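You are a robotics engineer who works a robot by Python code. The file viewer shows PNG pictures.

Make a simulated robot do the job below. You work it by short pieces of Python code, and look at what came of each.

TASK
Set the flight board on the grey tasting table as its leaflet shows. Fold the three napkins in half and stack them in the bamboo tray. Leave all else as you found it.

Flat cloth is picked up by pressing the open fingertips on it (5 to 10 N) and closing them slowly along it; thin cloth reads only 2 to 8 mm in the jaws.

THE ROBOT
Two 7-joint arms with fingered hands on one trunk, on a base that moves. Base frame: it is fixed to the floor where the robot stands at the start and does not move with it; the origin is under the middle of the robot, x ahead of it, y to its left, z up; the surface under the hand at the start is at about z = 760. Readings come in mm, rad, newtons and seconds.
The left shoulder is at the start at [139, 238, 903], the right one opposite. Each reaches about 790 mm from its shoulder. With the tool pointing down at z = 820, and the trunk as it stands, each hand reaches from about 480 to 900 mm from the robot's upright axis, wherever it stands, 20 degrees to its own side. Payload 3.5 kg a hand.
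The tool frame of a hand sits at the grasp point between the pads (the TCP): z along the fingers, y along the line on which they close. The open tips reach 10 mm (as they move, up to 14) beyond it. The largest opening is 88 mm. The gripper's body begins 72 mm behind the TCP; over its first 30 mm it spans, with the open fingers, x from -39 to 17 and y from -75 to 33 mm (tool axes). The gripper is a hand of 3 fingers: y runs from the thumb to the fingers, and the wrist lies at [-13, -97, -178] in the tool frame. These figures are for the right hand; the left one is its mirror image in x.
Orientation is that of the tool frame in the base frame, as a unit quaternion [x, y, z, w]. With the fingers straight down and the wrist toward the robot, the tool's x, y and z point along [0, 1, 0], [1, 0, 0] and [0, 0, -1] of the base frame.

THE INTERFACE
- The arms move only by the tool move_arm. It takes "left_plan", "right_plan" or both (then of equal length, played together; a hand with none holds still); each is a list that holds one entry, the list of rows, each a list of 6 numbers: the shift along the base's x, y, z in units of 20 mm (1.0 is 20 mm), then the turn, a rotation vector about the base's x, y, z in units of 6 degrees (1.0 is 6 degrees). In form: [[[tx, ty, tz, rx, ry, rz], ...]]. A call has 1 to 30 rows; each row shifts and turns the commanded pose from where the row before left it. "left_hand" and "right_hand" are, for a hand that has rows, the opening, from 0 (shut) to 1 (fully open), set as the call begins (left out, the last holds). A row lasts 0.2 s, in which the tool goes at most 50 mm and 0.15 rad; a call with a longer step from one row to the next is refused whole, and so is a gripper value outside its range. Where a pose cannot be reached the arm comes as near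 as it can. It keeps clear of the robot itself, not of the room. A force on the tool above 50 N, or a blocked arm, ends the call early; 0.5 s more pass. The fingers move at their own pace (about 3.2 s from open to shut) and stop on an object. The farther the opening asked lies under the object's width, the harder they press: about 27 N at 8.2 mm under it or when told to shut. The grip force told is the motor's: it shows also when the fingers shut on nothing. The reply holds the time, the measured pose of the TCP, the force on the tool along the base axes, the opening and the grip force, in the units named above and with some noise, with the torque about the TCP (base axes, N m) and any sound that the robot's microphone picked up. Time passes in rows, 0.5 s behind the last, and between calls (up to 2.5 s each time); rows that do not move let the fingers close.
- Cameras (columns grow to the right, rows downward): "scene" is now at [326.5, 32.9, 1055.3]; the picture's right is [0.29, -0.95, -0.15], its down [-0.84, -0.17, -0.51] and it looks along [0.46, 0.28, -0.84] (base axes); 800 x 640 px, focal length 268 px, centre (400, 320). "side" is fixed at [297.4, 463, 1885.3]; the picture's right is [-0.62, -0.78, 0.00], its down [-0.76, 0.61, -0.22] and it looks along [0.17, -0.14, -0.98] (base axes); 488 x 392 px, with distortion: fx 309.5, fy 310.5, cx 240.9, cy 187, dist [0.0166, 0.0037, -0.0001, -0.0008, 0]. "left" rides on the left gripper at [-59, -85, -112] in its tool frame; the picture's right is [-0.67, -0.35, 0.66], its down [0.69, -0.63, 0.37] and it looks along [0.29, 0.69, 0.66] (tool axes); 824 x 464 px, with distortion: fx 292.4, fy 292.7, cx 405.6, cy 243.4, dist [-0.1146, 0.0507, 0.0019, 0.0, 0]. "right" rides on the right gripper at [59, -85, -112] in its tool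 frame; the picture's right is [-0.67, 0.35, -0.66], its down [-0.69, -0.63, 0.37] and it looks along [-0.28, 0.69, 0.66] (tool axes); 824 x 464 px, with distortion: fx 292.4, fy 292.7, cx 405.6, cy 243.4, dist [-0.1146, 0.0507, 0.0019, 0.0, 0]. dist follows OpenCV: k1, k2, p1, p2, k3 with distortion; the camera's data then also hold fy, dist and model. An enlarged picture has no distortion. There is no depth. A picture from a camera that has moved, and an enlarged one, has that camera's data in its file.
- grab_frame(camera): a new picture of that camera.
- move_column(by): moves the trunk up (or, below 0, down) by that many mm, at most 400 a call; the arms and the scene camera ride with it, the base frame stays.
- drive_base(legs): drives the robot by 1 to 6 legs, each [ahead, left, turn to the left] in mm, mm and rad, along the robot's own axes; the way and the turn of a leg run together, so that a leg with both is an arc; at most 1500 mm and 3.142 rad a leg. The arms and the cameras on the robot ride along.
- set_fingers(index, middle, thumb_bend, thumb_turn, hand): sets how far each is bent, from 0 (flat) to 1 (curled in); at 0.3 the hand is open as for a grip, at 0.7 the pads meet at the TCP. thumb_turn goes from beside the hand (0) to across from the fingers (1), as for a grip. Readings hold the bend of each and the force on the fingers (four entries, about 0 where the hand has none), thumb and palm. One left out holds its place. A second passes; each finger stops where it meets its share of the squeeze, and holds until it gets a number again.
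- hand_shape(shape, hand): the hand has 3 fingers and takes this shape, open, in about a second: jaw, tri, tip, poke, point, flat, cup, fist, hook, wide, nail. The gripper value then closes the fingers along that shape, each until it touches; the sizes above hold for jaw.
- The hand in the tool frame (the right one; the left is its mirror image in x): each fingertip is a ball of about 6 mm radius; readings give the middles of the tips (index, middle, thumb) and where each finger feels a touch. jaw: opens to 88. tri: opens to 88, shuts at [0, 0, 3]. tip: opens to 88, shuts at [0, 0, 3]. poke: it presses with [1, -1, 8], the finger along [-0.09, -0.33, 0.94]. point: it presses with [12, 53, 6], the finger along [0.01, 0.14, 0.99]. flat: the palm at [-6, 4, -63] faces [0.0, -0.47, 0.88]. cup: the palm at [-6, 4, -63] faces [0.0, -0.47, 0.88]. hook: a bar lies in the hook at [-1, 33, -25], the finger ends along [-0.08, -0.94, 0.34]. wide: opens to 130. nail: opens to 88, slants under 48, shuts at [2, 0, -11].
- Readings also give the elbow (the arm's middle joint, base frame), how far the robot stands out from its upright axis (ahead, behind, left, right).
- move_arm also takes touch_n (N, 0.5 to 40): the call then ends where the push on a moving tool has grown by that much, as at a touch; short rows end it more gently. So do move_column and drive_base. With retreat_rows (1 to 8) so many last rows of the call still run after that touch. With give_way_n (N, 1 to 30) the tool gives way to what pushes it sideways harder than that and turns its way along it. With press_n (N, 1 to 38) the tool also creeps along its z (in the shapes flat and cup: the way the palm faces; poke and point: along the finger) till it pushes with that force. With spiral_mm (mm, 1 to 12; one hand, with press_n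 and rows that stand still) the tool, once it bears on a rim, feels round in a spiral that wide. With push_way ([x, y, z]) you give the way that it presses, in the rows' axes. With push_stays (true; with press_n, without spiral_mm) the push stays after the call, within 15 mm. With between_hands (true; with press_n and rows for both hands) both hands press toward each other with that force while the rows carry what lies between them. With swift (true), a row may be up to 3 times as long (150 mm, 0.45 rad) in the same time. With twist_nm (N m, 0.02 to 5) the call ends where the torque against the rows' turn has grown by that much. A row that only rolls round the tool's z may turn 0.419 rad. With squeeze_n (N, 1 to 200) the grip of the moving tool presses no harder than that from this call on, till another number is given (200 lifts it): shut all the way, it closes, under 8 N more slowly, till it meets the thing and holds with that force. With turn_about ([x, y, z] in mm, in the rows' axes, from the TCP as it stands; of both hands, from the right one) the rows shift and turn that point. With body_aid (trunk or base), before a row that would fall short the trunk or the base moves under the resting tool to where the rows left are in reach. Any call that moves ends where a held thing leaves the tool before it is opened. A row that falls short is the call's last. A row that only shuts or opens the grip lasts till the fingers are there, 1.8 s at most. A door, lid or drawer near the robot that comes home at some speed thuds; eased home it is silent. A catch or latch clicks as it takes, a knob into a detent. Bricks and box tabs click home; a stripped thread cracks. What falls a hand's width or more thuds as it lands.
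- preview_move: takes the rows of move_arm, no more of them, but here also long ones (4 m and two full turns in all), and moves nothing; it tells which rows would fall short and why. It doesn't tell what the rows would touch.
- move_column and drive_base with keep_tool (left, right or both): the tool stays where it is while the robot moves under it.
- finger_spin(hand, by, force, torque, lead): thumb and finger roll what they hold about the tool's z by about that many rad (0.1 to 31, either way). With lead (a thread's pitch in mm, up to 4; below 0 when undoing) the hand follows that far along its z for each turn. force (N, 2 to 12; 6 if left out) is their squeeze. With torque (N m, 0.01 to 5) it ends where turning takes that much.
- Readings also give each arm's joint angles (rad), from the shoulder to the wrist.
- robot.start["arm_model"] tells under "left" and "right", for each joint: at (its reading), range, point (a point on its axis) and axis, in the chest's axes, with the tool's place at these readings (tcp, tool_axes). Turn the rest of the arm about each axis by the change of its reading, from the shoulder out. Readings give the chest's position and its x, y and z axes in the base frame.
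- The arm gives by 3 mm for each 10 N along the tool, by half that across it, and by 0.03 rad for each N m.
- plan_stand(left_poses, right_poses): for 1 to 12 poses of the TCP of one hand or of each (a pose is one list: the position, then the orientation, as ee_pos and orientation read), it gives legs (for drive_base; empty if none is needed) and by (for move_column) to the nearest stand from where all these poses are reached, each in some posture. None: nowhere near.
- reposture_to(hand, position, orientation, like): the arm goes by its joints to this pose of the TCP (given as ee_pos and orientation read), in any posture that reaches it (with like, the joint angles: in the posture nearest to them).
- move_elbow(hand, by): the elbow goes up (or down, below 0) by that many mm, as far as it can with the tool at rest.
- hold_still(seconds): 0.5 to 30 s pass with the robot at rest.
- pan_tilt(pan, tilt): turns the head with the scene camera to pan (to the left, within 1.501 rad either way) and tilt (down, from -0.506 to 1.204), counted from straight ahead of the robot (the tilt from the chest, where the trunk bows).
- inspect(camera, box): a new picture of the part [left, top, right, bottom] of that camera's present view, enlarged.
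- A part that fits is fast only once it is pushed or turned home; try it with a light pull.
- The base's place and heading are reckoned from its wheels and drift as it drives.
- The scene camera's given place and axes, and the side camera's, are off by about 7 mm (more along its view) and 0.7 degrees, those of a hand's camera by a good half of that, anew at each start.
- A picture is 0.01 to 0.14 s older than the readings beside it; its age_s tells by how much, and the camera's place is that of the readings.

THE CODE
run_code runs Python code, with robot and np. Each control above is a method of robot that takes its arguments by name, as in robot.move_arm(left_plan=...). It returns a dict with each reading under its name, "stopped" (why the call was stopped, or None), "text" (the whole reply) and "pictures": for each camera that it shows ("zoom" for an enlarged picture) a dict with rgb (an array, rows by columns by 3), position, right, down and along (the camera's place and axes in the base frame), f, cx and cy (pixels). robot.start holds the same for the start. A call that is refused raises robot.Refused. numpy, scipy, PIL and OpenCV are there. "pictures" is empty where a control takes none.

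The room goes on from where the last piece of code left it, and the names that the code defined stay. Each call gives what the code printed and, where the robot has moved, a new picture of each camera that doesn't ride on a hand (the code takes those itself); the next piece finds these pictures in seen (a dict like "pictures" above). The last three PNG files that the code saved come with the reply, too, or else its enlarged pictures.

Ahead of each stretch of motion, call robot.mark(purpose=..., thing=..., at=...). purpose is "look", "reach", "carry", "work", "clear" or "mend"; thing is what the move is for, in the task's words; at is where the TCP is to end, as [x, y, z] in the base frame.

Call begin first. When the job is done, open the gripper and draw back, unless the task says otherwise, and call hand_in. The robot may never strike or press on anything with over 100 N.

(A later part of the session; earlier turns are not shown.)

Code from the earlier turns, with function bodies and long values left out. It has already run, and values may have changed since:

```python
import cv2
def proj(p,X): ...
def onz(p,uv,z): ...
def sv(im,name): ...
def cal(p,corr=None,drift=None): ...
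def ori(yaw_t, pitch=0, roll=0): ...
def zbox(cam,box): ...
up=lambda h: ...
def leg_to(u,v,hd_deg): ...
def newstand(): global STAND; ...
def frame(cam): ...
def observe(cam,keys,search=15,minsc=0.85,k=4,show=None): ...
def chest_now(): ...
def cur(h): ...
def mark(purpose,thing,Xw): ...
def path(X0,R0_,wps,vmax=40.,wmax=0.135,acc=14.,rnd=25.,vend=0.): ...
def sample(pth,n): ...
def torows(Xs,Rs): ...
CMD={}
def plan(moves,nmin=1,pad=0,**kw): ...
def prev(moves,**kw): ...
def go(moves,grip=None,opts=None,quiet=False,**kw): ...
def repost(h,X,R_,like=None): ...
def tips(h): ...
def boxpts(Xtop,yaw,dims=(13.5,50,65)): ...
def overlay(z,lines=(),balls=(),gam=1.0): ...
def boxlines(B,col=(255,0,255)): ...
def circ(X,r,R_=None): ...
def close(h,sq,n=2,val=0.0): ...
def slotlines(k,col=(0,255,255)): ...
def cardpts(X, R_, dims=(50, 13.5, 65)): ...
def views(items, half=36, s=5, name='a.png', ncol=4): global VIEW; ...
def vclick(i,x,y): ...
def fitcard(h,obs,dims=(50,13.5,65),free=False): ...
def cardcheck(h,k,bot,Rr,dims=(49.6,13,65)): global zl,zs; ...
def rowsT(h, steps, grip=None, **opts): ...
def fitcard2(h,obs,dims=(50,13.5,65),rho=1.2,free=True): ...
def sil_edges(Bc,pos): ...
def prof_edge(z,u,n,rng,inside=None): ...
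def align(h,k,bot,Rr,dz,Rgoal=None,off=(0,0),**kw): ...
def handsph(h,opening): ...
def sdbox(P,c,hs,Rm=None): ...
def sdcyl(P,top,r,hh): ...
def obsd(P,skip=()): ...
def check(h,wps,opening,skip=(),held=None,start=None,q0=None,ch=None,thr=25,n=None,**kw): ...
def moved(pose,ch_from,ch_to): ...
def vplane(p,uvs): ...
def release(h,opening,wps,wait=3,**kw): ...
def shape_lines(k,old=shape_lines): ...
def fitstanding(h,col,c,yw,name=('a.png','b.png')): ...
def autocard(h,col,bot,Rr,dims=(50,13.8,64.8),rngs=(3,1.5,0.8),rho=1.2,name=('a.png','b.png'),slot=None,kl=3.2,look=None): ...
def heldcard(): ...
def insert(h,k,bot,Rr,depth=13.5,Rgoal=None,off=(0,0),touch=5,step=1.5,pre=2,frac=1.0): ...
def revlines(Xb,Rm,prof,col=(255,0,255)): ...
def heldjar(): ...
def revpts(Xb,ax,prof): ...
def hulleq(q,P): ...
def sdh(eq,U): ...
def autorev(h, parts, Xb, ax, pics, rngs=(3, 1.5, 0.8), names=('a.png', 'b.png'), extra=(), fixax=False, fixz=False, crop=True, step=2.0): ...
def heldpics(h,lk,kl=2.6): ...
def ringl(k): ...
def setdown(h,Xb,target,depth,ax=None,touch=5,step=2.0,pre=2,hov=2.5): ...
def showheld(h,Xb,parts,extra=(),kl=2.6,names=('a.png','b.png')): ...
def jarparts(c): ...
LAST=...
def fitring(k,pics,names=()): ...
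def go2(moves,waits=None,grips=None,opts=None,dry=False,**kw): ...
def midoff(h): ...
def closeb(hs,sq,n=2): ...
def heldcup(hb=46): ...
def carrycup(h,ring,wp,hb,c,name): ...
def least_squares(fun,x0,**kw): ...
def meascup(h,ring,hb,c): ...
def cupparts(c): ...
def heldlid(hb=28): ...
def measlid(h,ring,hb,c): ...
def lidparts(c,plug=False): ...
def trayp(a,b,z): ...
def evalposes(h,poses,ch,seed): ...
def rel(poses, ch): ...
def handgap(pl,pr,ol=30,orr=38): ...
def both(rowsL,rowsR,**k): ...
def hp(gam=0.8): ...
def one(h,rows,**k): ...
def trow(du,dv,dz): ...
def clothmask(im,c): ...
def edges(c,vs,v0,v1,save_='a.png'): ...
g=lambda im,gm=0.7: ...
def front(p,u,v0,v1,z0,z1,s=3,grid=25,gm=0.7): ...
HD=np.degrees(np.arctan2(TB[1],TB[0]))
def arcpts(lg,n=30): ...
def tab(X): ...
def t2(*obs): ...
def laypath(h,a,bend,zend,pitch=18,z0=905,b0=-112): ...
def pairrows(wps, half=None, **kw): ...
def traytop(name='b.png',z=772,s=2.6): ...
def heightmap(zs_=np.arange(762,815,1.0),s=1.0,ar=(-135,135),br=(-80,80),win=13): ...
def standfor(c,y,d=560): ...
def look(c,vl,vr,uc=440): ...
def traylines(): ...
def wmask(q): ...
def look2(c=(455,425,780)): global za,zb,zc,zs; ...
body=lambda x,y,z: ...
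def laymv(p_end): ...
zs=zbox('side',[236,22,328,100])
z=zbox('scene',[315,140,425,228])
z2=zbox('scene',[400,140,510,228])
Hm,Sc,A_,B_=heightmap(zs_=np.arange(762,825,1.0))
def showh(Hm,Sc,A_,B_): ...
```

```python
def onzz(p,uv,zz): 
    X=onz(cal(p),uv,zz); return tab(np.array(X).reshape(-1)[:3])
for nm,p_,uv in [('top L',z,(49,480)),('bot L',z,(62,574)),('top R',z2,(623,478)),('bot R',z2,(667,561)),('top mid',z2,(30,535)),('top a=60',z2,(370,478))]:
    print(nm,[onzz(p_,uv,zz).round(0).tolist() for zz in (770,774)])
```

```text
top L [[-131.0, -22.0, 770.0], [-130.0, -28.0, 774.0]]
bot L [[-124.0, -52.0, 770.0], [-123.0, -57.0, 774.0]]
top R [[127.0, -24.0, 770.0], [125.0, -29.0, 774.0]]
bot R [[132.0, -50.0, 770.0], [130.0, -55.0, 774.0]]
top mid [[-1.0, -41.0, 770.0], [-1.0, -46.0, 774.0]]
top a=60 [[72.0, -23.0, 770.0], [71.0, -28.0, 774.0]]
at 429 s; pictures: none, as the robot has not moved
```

```python
CMD.clear()
Lw=[(-92,14,826,10),(-92,-16,866,7),(-91.5,-40,876,6),(-91,-57,872,6)]
Rw=[(101,19,831,10),(101,-14,876,7),(101.5,-32,888,6),(101.5,-46,885,6)]
mk=lambda Lw,Rw:{'left':[(trayp(*w[:3]),ori(HD-3,w[3])) for w in Lw],'right':[(trayp(*w[:3]),ori(HD+3,w[3])) for w in Rw]}
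mv=mk(Lw,Rw)
go2(mv,dry=True,vmax=15,acc=5,rnd=10)
mark('mend','white napkin',mv['right'][-1][0])
r=go2(mv,vmax=15,acc=5,rnd=10)
for h in ['left','right']: print(h, tab(cur(h)[0]))
z=zbox('scene',[285,110,535,310]); sv(g(z['rgb'],0.8),'a.png')
zr=zbox('right',[60,230,420,463]); zl=zbox('left',[400,220,800,463]); sv(g(np.vstack([zl['rgb'],zr['rgb']]),0.7),'c.png')
traytop(z=775)
```

```text
12 rows: every row is in reach
t 432.1 stopped: None {}
  left [ 580.5 -476.6  872.5] yaw 83.1 z [0.013, 0.099, -0.995] F [-0.3  1.   0.4] w 0.0 gf 9.3 ff [0.0, 0.0, 0.0, 0.1, 0.0, 0.0] q [2.09, 1.02, -1.06, 1.81, 1.71, -1.88, 1.78]
  right [ 773.8 -478.6  884.9] yaw 89.1 z [0.001, 0.105, -0.994] F [0.3 1.9 0.3] w 1.7 gf 9.2 ff [0.0, 0.1, 0.1, 0.0, 0.1, 0.0] q [2.16, 1.09, -1.15, 1.77, 1.72, -1.77, 1.67]
left [-91.2 -57.3 872.5]
right [101.8 -46.2 884.9]
at 432 s; pictures: scene, side, a.png, c.png, b.png
```

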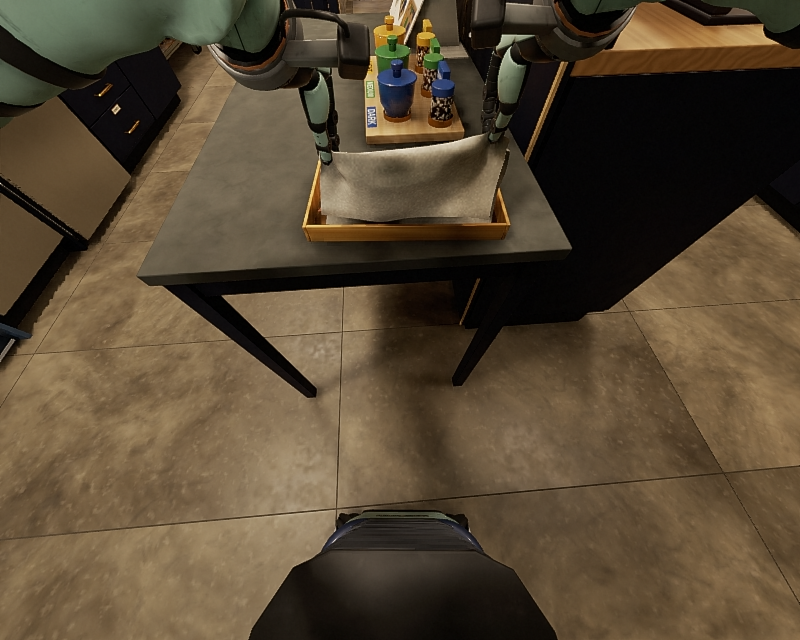

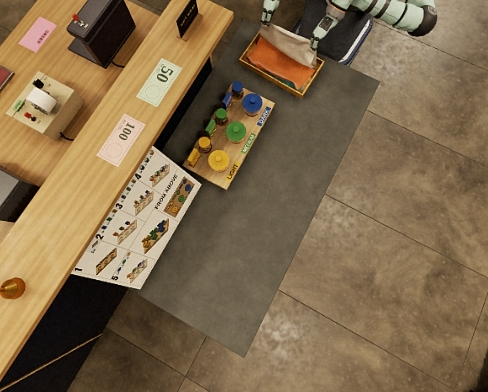

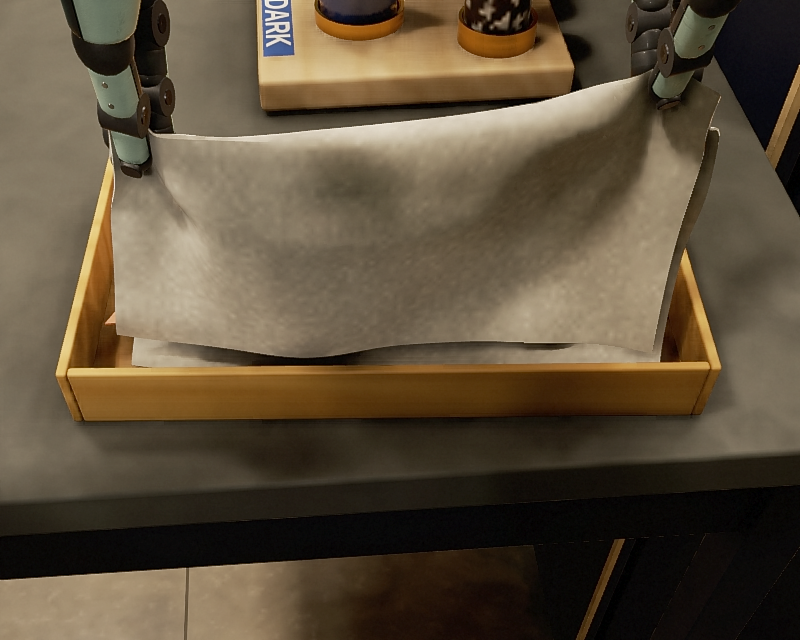

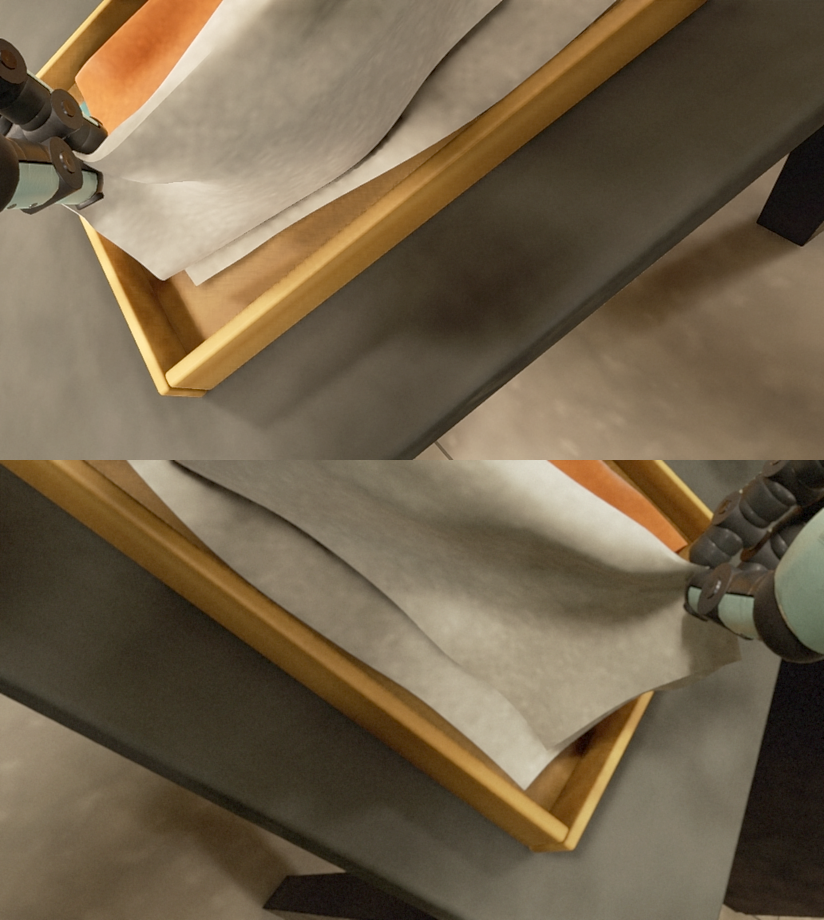

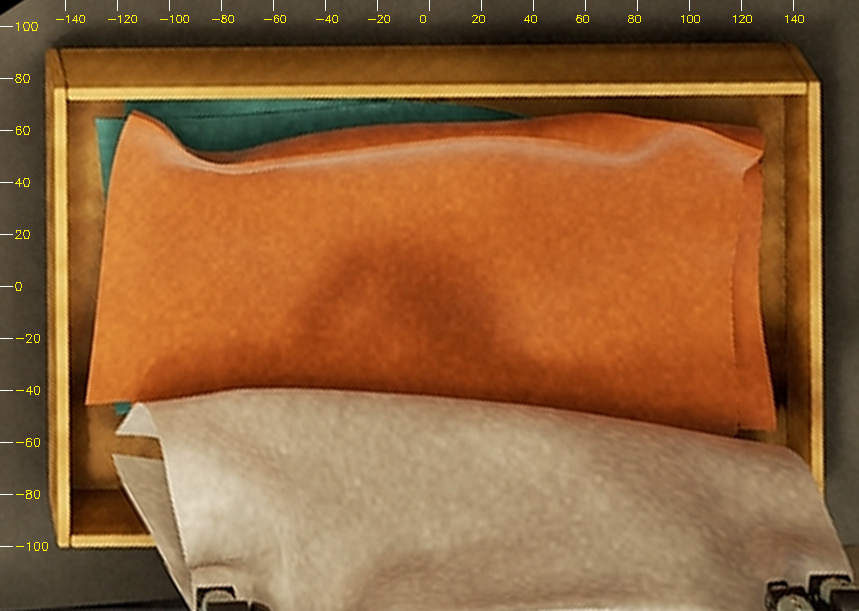

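```python
for nm,args in [('top L',((z,(117,334)),(zl,(163,279)))),('bot L',((z,(132,363)),(zl,(196,286)))),('top R',((z,(653,351)),(zr,(550,291))))]:
    X=t2(*args); print(nm,X[1], tab(X[0]))
print('bot R',[onzz(zr,(527,330),zz).round(0).tolist() for zz in (767,771,775)])
# top edge curve: intersect scene rays of the edge with the hand camera's edge polyline
eS=[(160,338),(210,345),(260,354),(310,357),(360,352),(410,344),(460,341),(520,342),(590,344)]
eL=np.array([(163,279),(200,262),(260,228),(330,183),(375,148),(410,102),(440,62),(500,2)],float)
eR=np.array([(550,291),(520,252),(490,222),(450,195),(415,160),(380,125),(330,88),(280,58),(230,30),(172,2)],float)
def dens(e): return np.vstack([np.linspace(e[i],e[i+1],12) for i in range(len(e)-1)])
for uv in eS:
    for nm,q,e in (('L',zl,eL),('R',zr,eR)):
        best=min((( np.abs(np.array(o[1])).sum(),tab(o[0])) for o in (t2((z,uv),(q,tuple(w))) for w in dens(e))),key=lambda t:t[0])
        if best[0]<3: print(uv,nm,round(best[0],1),best[1].round(0))
```

```text
top L [[-2.5, -0.9], [2.6, -1.3]] [-124.2  -58.2  783.6]
bot L [[-1.5, -0.4], [1.5, -0.8]] [-119.6  -62.3  770.2]
top R [[0.7, -0.1], [-0.7, -0.6]] [124.6 -63.6 776.6]
bot R [[129.0, -75.0, 767.0], [127.0, -77.0, 771.0], [126.0, -78.0, 775.0]]
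(160, 338) L 2.3 [-102.  -64.  786.]
(210, 345) L 0.3 [-79. -68. 784.]
(310, 357) L 1.1 [-34. -69. 779.]
(360, 352) L 1.7 [-11. -63. 776.]
(360, 352) R 1.8 [-11. -63. 776.]
(410, 344) L 2.3 [ 12. -60. 778.]
(410, 344) R 1.7 [ 12. -59. 777.]
(460, 341) R 1.9 [ 35. -58. 778.]
(520, 342) R 0.5 [ 63. -60. 779.]
(590, 344) R 1.0 [ 96. -59. 777.]
at 432 s; pictures: none, as the robot has not moved
```

```python
CMD.clear()
Lw=[(-91,-52,860,6),(-91.5,-30,838,6),(-91.5,-16,824,5)]
Rw=[(101.5,-39,874,6),(101.5,-19,847,6),(101.5,-3,829,5)]
mv=mk(Lw,Rw)
go2(mv,dry=True,vmax=12,acc=5,rnd=10)
mark('work','white napkin',mv['right'][-1][0])
r=go2(mv,vmax=12,acc=5,rnd=10)
for h in ['left','right']: print(h, tab(cur(h)[0]))
z=zbox('scene',[285,110,535,310]); sv(g(z['rgb'],0.8),'a.png')
a,b=hp()
traytop(z=775)
```

```text
9 rows: every row is in reach
t 434.4 stopped: None {}
  left [ 583.5 -434.8  824.1] yaw 83.2 z [0.014, 0.093, -0.996] F [-0.8 -0.4 -0.4] w 0.0 gf 9.0 ff [0.0, 0.0, 0.0, 0.0, 0.0, 0.1] q [1.98, 0.95, -1.07, 1.68, 1.54, -1.75, 1.65]
  right [ 776. -435.  829.] yaw 89.1 z [0.0, 0.091, -0.996] F [0.4 0.8 0.4] w 1.7 gf 8.7 ff [0.1, 0.0, 0.1, 0.0, 0.0, 0.0] q [2.06, 1.01, -1.19, 1.64, 1.56, -1.61, 1.56]
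left [-91.1 -15.4 824.1]
right [101.   -2.6 829. ]
at 434 s; pictures: scene, side, a.png, h.png, b.png
```

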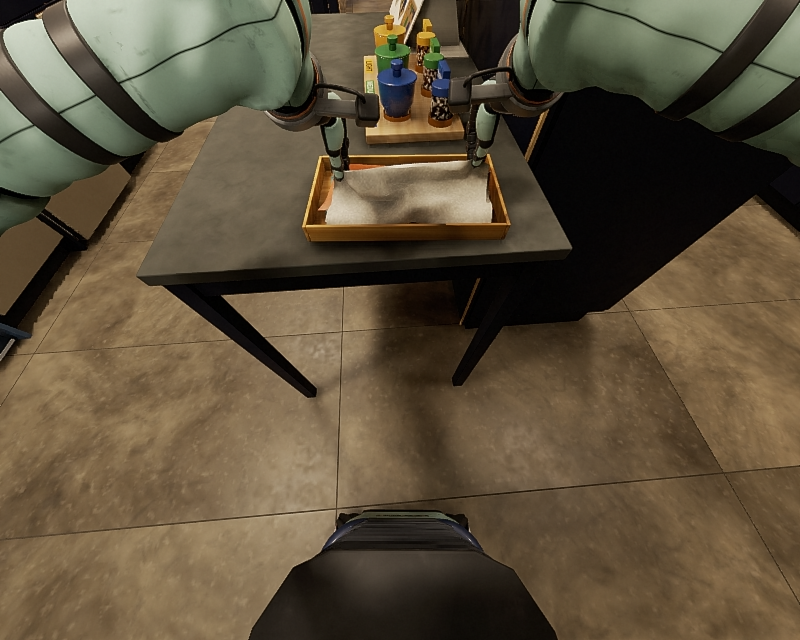

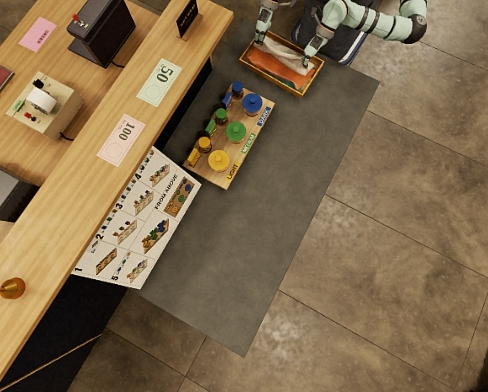

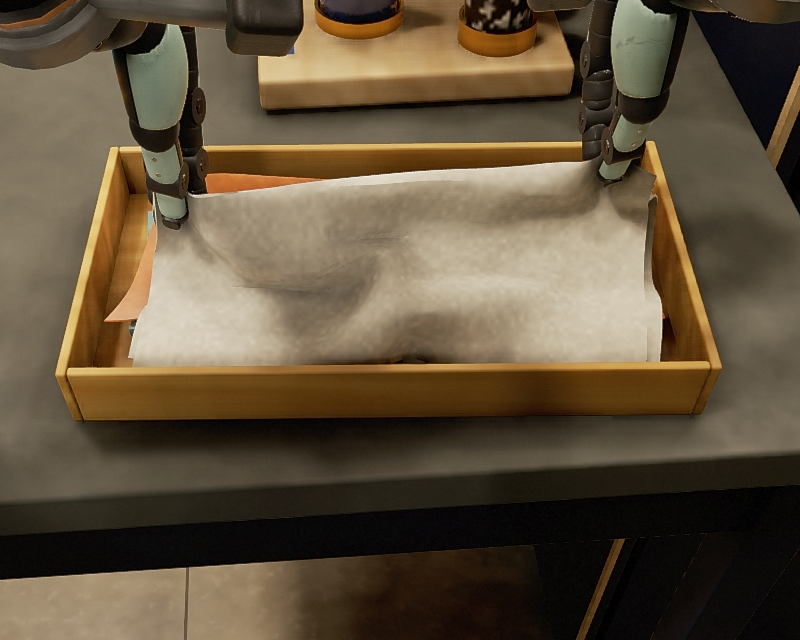

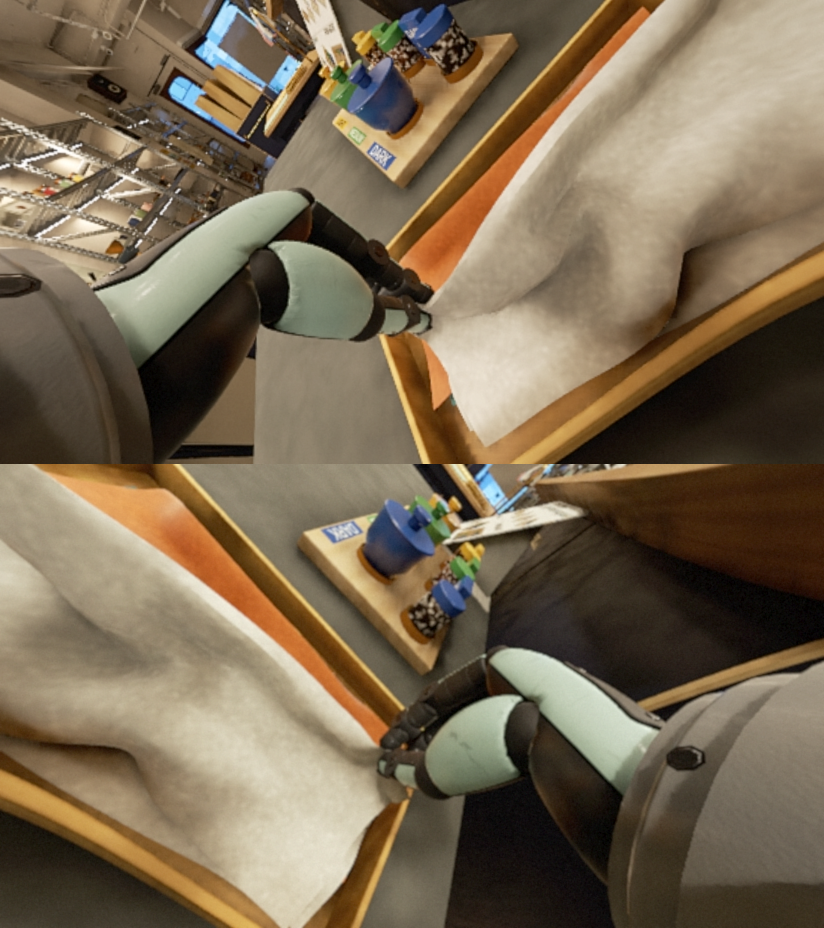

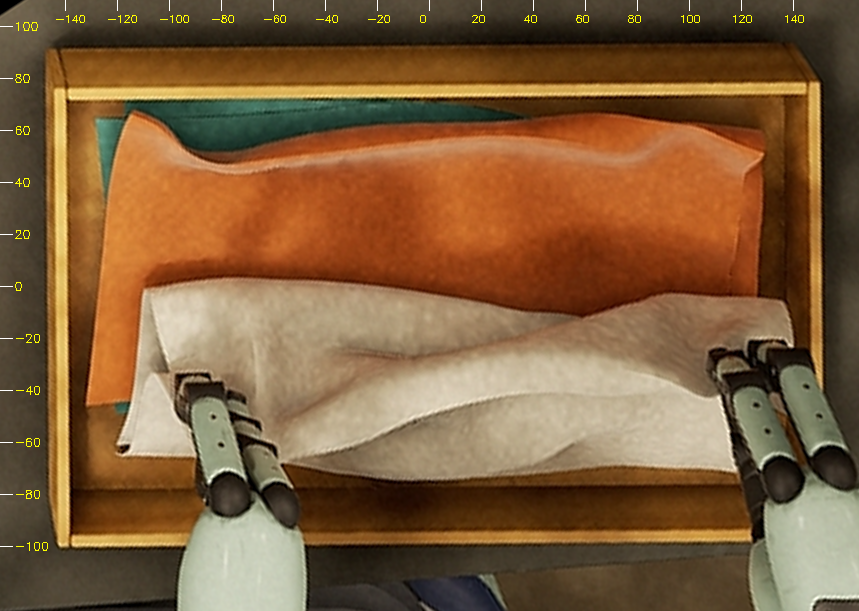

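```python
CMD.clear()
Lw=[(-92,3,812,3),(-92.5,18,798,1),(-92.5,23,790,0)]
Rw=[(101,17,815,3),(101,34,799,1),(101,39,790,0)]
mv=mk(Lw,Rw)
for h in mv: check(h,mv[h],0,thr=40)
go2(mv,dry=True,vmax=12,acc=5,rnd=10)
mark('work','white napkin',mv['right'][-1][0])
r=go2(mv,vmax=12,acc=5,rnd=10)
for h in ['left','right']: print(h, tab(cur(h)[0]))
z=zbox('scene',[285,110,535,310]); sv(g(z['rgb'],0.8),'a.png')
a,b=hp()
traytop(z=777)
```

```text
ik err 0.0 margin j4 0.83 q [1.95, 0.85, -1.08, 1.43, 1.54, -1.66, 1.46] elbow [ 327.2 -652.9  915.3] {'table': (19.0, 0, 1.0), 'tray': (10.2, 11, 0.78)}
 ik err 0.0 margin j4 0.88 q [2.0, 0.88, -1.17, 1.35, 1.57, -1.55, 1.36] elbow [ 985.9 -702.4  928. ] {'table': (19.0, 0, 1.0), 'tray': (9.5, 11, 0.78)}
7 rows: every row is in reach
t 436.1 stopped: None {}
  left [ 584.8 -396.4  790.1] yaw 83.0 z [-0.004, -0.007, -1.0] F [-0.3 -0.3  0.6] w 0.0 gf 9.3 ff [0.1, 0.0, 0.0, 0.0, 0.1, 0.0] q [1.95, 0.84, -1.07, 1.42, 1.54, -1.68, 1.45]
  right [ 779.1 -393.9  789.8] yaw 88.9 z [0.001, -0.006, -1.0] F [ 0.6  0.6 -0.2] w 1.7 gf 9.1 ff [0.0, 0.0, 0.0, 0.0, 0.1, 0.0] q [2.02, 0.88, -1.19, 1.35, 1.58, -1.54, 1.36]
left [-92.4  22.9 790.1]
right [101.3  38.7 789.8]
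at 436 s; pictures: scene, side, a.png, h.png, b.png
```

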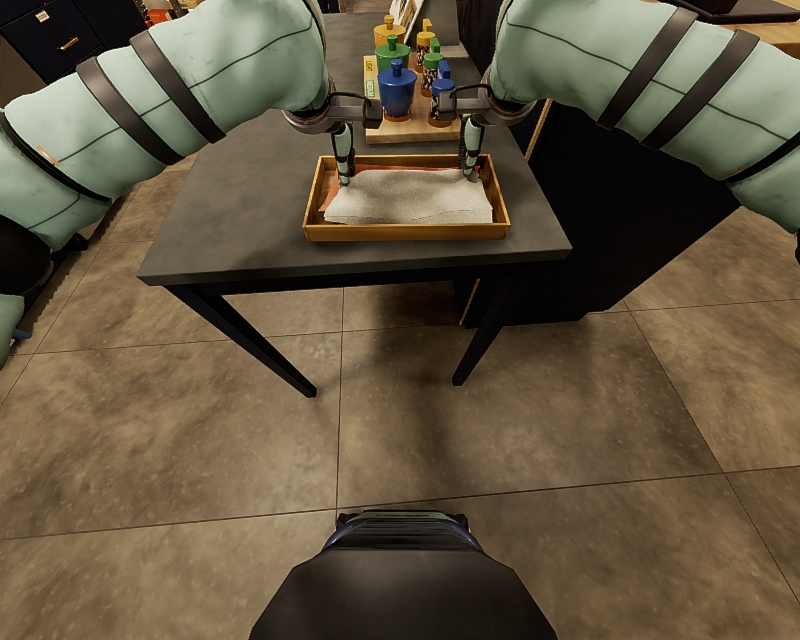

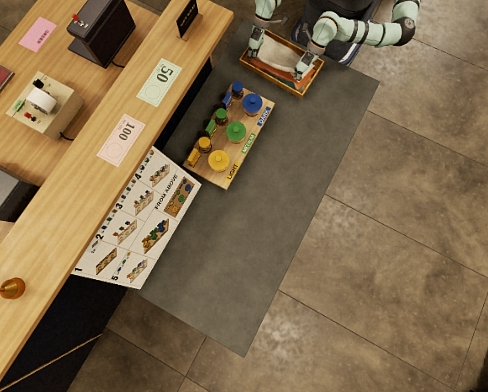

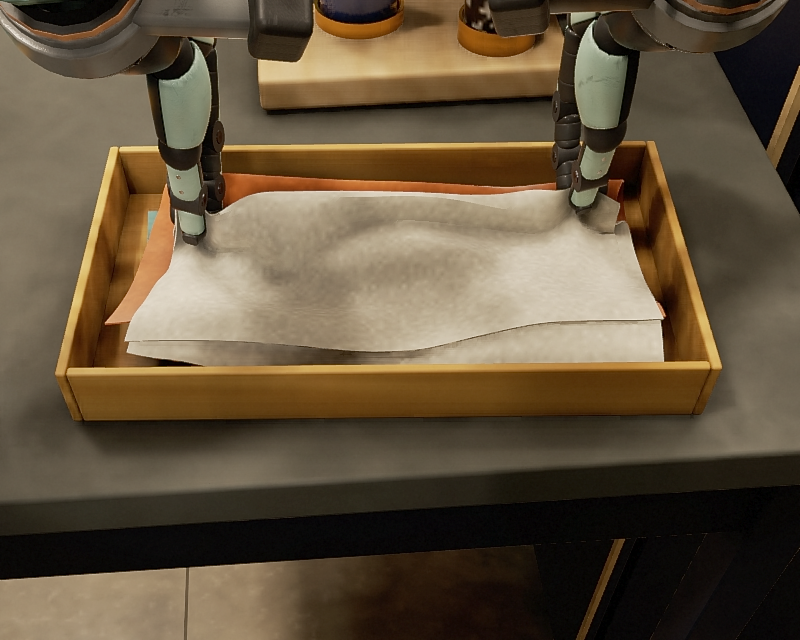

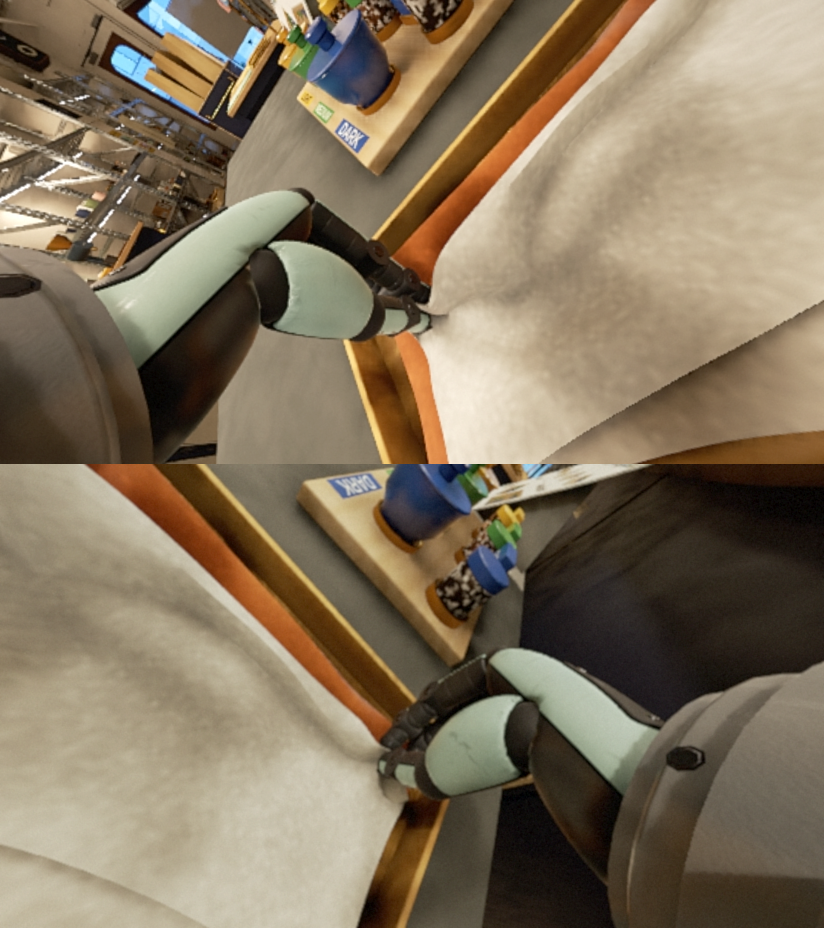

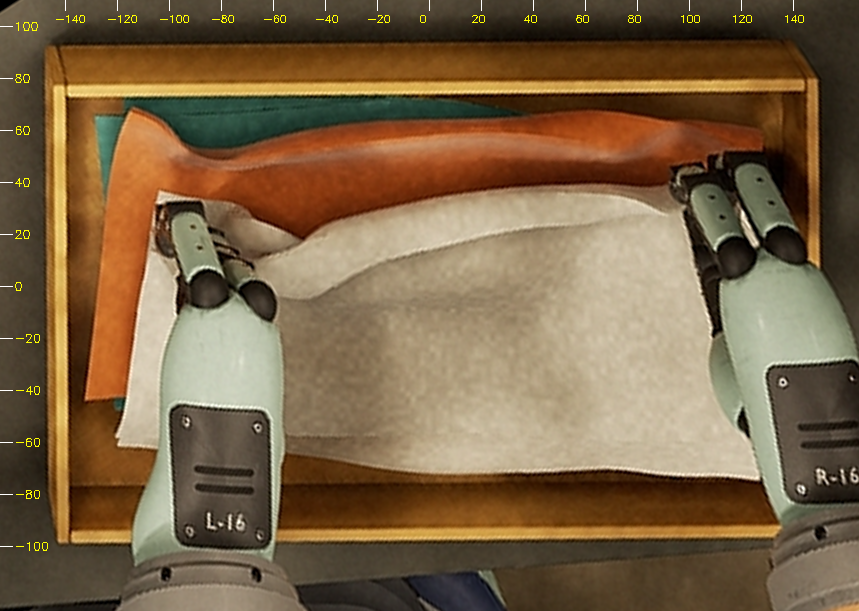

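```python
for h in ['left','right']: print(h, tab(cur(h)[0]))
z=zbox('scene',[315,150,425,238]); z2=zbox('scene',[400,150,510,238]); sv(g(z['rgb'],1.0),'a.png'); sv(g(z2['rgb'],1.0),'c.png')
zs=zbox('side',[236,22,328,100]); sv(g(zs['rgb'],1.0),'b.png')
```

```text
left [-92.4  22.9 790.1]
right [101.3  38.7 789.8]
at 436 s; pictures: a.png, c.png, b.png
```

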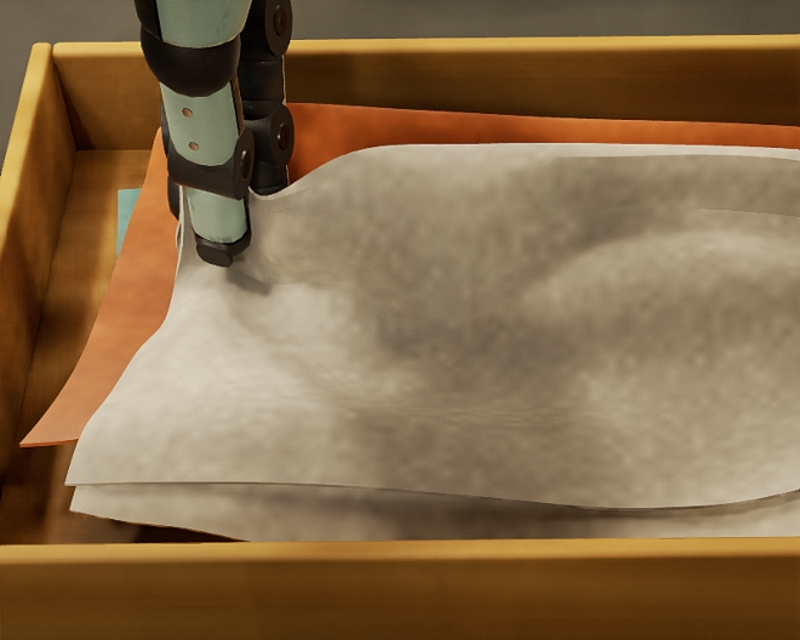

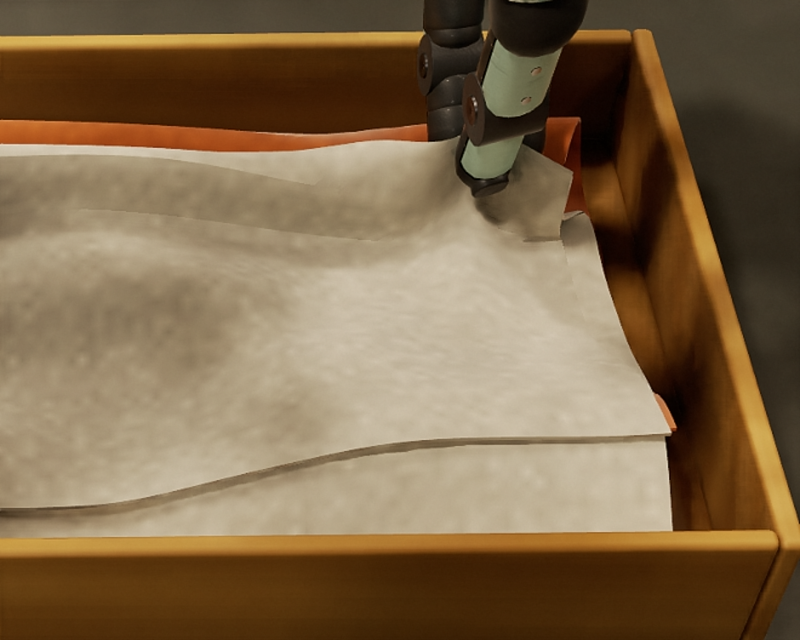

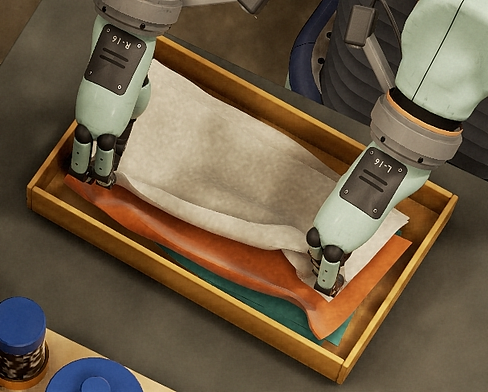

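```python
for nm,p_,uv in [('top L',z,(64,485)),('bot L',z,(69,511)),('top R',z2,(671,433)),('top mid',z2,(20,510)),('top a=70',z2,(440,439))]:
    print(nm,[onzz(p_,uv,zz).round(0).tolist() for zz in (770,774,778)])
a,b=hp()
for P_ in [(128,-40,774),(128,-73,770),(70,-40,774)]:
    print(P_,proj(cal(b),trayp(*P_)),proj(cal(a),trayp(*P_)))
zr=zbox('right',[0,300,420,463]); sv(g(zr['rgb'],0.9),'c.png')
zl=zbox('left',[600,120,823,463]); sv(g(zl['rgb'],0.9),'d.png')
```

```text
top L [[-124.0, -48.0, 770.0], [-123.0, -52.0, 774.0], [-121.0, -57.0, 778.0]]
bot L [[-122.0, -56.0, 770.0], [-121.0, -60.0, 774.0], [-119.0, -65.0, 778.0]]
top R [[136.0, -33.0, 770.0], [134.0, -38.0, 774.0], [132.0, -43.0, 778.0]]
top mid [[-3.0, -56.0, 770.0], [-4.0, -61.0, 774.0], [-4.0, -66.0, 778.0]]
top a=70 [[86.0, -35.0, 770.0], [85.0, -40.0, 774.0], [84.0, -45.0, 778.0]]
(128, -40, 774) [335.7 486.3] [ 7092.5 -2960.7]
(128, -73, 770) [270.7 615.1] [ 76919.1 -25433.4]
(70, -40, 774) [220.1 406.1] [1278.5  -28.1]
at 436 s; pictures: h.png, c.png, d.png
```

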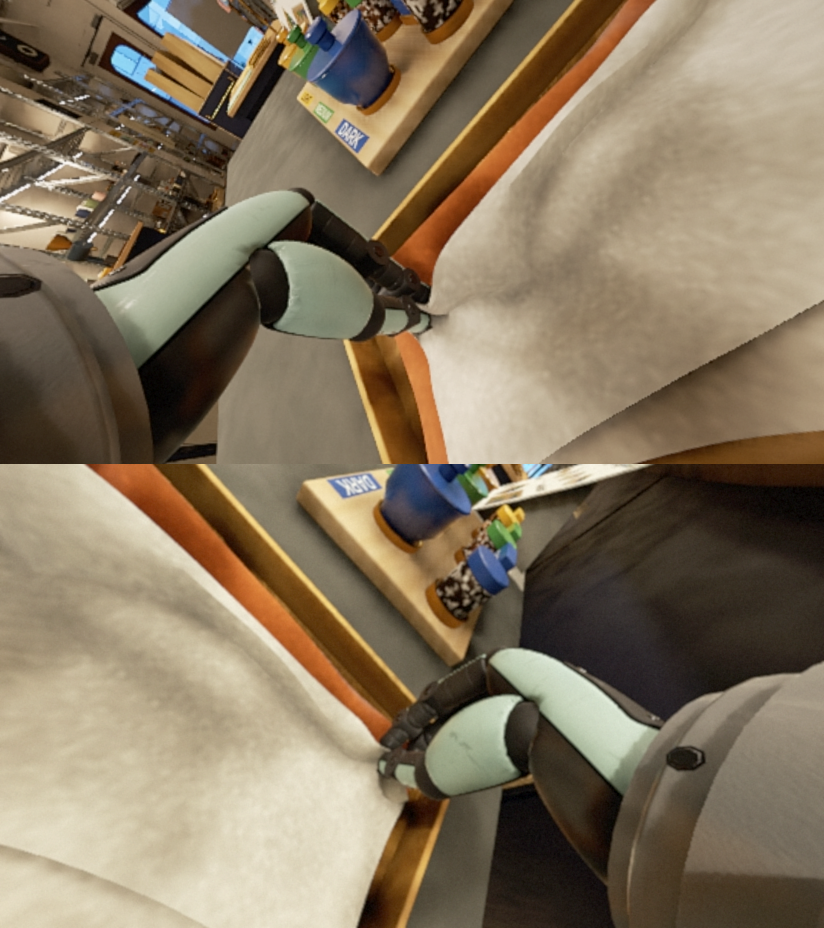

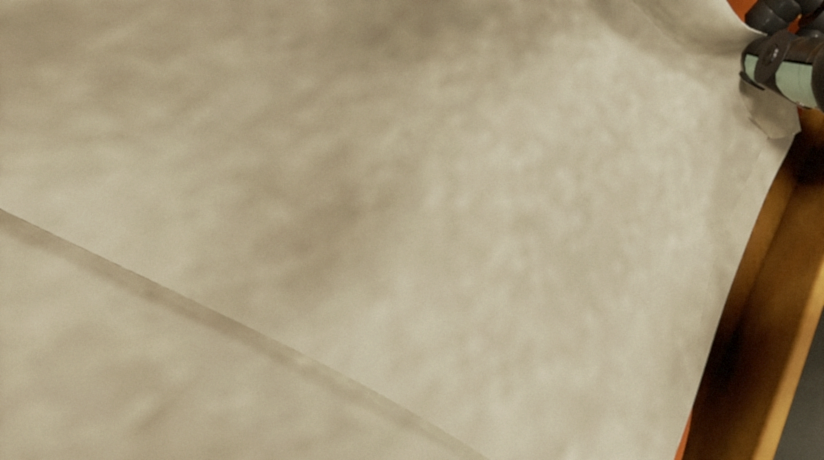

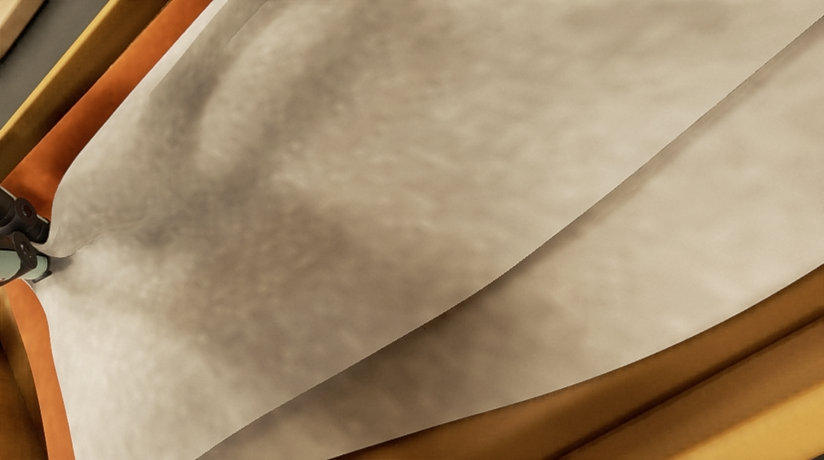

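```python
CMD.clear()
fw=trayp(0,1,0)-trayp(0,0,0)
mv={h:[(cur(h)[0]+up(14)+4*fw,cur(h)[1]),(cur(h)[0]+up(36)+4*fw,cur(h)[1])] for h in ['left','right']}
for h in mv: check(h,mv[h],22,thr=30)
mark('clear','white napkin',mv['right'][-1][0])
r=go2(mv,waits={'left':4,'right':4},grips={'left':22,'right':22},vmax=12,acc=6)
for h in ['left','right']: print(h, tab(cur(h)[0]))
z=zbox('scene',[285,110,535,310]); sv(g(z['rgb'],0.8),'a.png')
a,b=hp()
traytop(z=777)
```

```text
ik err 0.0 margin j1 0.95 q [2.02, 0.84, -1.05, 1.36, 1.61, -1.73, 1.43] elbow [ 336.2 -651.7  933.3] {'table': (19.0, 0, 0.0), 'tray': (9.6, 11, 0.25)}
 ik err 0.0 margin j1 0.91 q [2.06, 0.86, -1.15, 1.29, 1.64, -1.62, 1.33] elbow [ 977.4 -700.5  944.8] {'table': (18.7, 0, 0.0), 'tray': (8.4, 6, 0.12)}
t 439.1 stopped: None {}
  left [ 585.  -392.8  825.6] yaw 83.1 z [-0.003, -0.005, -1.0] F [ 0.8  0.4 -2.3] w 21.6 gf 0.0 ff [0.0, 0.1, 0.0, 0.0, 0.1, 0.0] q [2.01, 0.83, -1.05, 1.36, 1.61, -1.73, 1.43]
  right [ 779.8 -389.7  825.5] yaw 88.9 z [0.001, -0.004, -1.0] F [ 0.4 -0.3 -0.6] w 22.3 gf 0.0 ff [0.0, 0.1, 0.1, 0.0, 0.1, 0.0] q [2.08, 0.87, -1.17, 1.29, 1.64, -1.6, 1.33]
left [-92.4  26.6 825.6]
right [101.7  43.  825.5]
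at 439 s; pictures: scene, side, a.png, h.png, b.png
```

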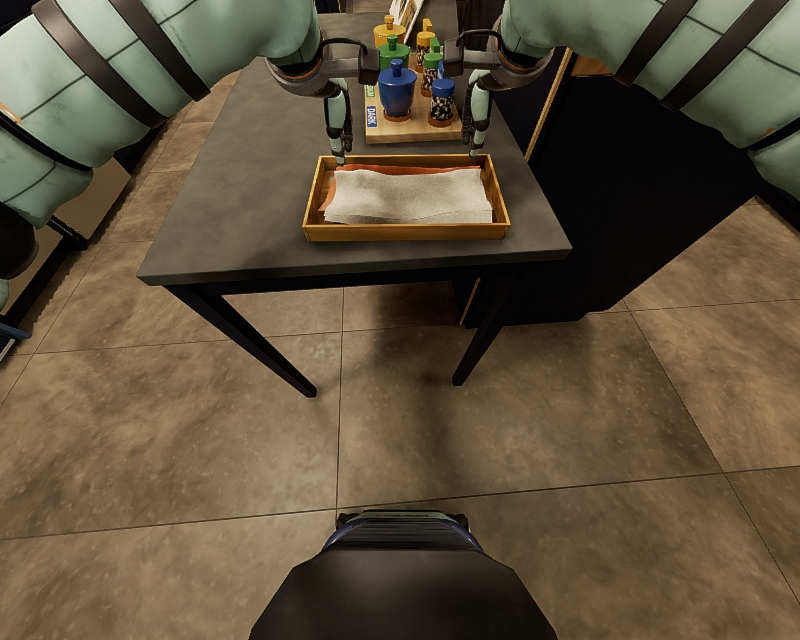

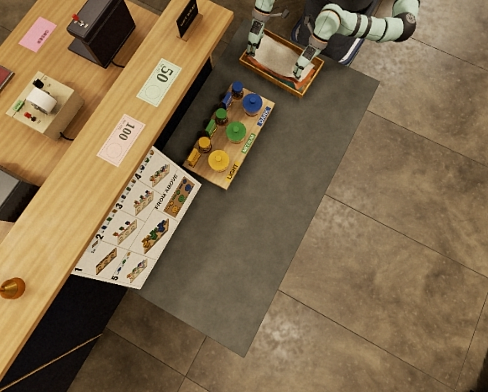

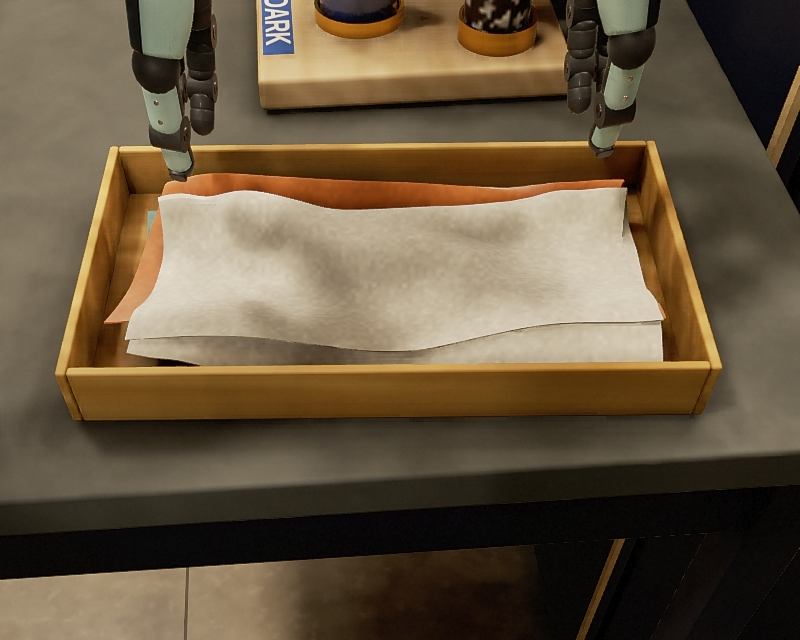

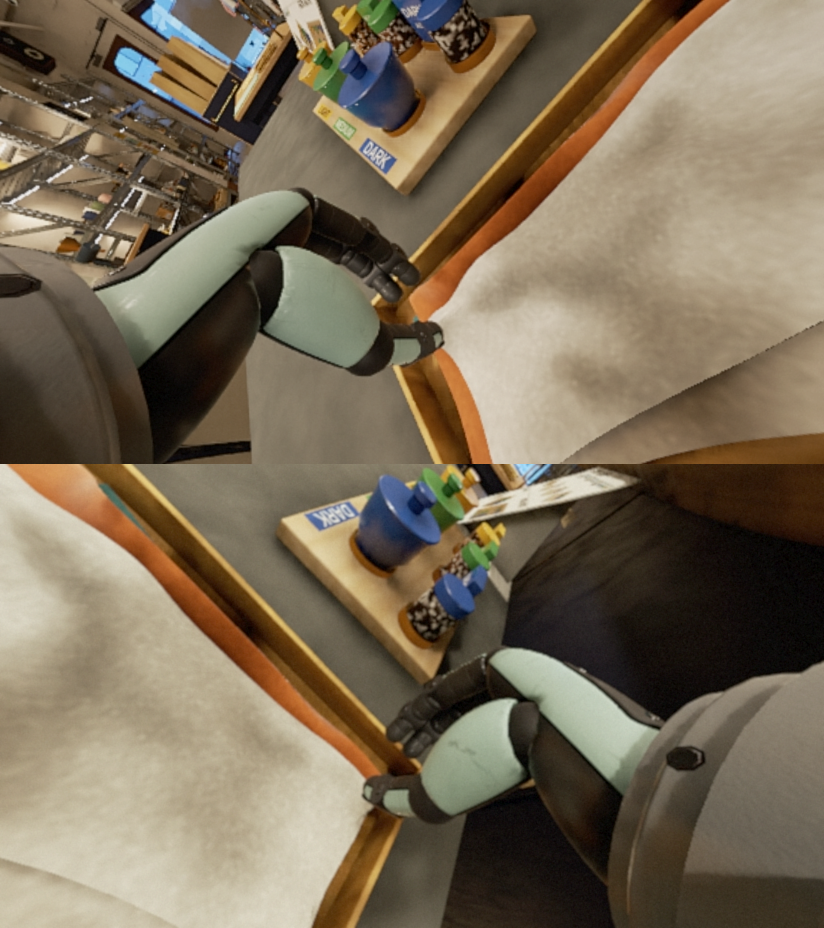

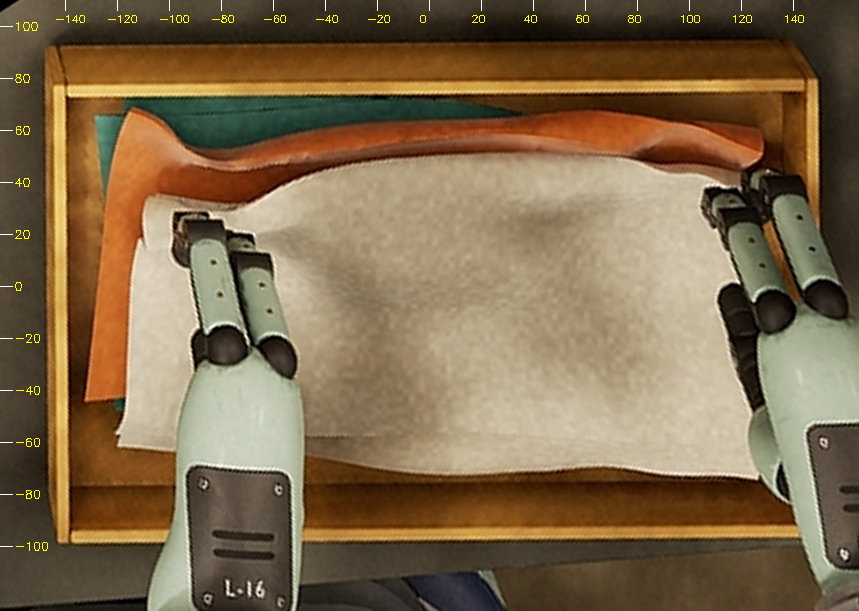

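```python
Hm,Sc,A_,B_=heightmap(zs_=np.arange(762,806,0.5))
showh(Hm,Sc,A_,B_)
for b_ in range(20,-60,-10): print(b_,[(float(Hm[80-b_,a+135]),round(float(Sc[80-b_,a+135]),2)) for a in (70,80,90,100,110,120)])
z=zbox('scene',[315,150,425,238]); z2=zbox('scene',[400,150,510,238]); sv(g(z['rgb'],1.0),'a.png'); sv(g(z2['rgb'],1.0),'c.png')
print(LAST['right_fingertips'], LAST['left_fingertips'])
```

```text
b\a  -120 -100  -80  -60  -40  -20    0   20   40   60   80  100  120
  70    .    .  798  767    .  800  800  782  781  763  765  767    .
  60    .    .  799  784  783  800  780  779  779  777  766  769    .
  50    .  785  789  786    .  775  775  775  776  777  780  783    .
  40    .    .  789  787  780  776  776  797  778  778  780  770    .
  30    .    .    .    .    .  801  781  779  776  776  773  772  789
  20  776    .  785    .  783  781  781  780  777  772  771  772  783
  10  773  774    .  771  781  781  801  781  780  773  772  772  782
   0  771    .    .  800  777  779  773  780  778  775  773  772    .
 -10  771  794    .    .  773  772  772  774  776  778  775    .    .
 -20  774  796    .  771  770  770  771  772  775  779    .    .    .
 -30    .    .    .  770  773  771  771  771  775  781  782    .    .
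 -40    .    .    .    .  776  774    .    .  776  782  783    .    .
 -50    .    .    .  797  777    .    .    .    .    .    .    .    .
 -60    .    .    .    .  776    .    .    .    .    .    .    .    .
 -70    .    .    .    .    .    .    .    .    .    .    .    .    .
20 [(772.0, 0.7), (771.5, 0.57), (772.0, 0.58), (772.0, 0.54), (771.0, 0.2), (783.0, 0.33)]
10 [(772.0, 0.72), (772.0, 0.69), (772.0, 0.88), (772.0, 0.59), (771.0, 0.27), (782.0, 0.29)]
0 [(773.5, 0.61), (773.0, 0.73), (772.5, 0.79), (772.0, 0.49), (772.0, 0.19), (777.0, 0.2)]
-10 [(775.0, 0.32), (775.0, 0.27), (774.5, 0.21), (773.5, 0.13), (773.0, 0.1), (762.5, 0.07)]
-20 [(780.0, 0.33), (780.0, 0.17), (778.5, 0.21), (778.5, 0.11), (805.5, 0.22), (768.0, 0.02)]
-30 [(782.0, 0.33), (782.0, 0.25), (780.0, 0.16), (781.0, 0.18), (805.5, 0.15), (805.5, 0.05)]
-40 [(783.5, 0.34), (783.5, 0.28), (784.0, 0.11), (785.0, 0.11), (804.5, 0.12), (805.5, 0.1)]
-50 [(784.0, 0.13), (784.5, 0.07), (805.5, 0.07), (780.0, 0.07), (799.0, 0.1), (762.0, 0.07)]
[[4.8, 17.5, 3.2], [-8.8, 17.0, 3.3], [-0.1, -17.5, 1.9]] [[-4.7, 17.0, 4.0], [10.4, 16.6, 3.1], [0.3, -18.4, 2.5]]
at 439 s; pictures: d.png, a.png, c.png
```

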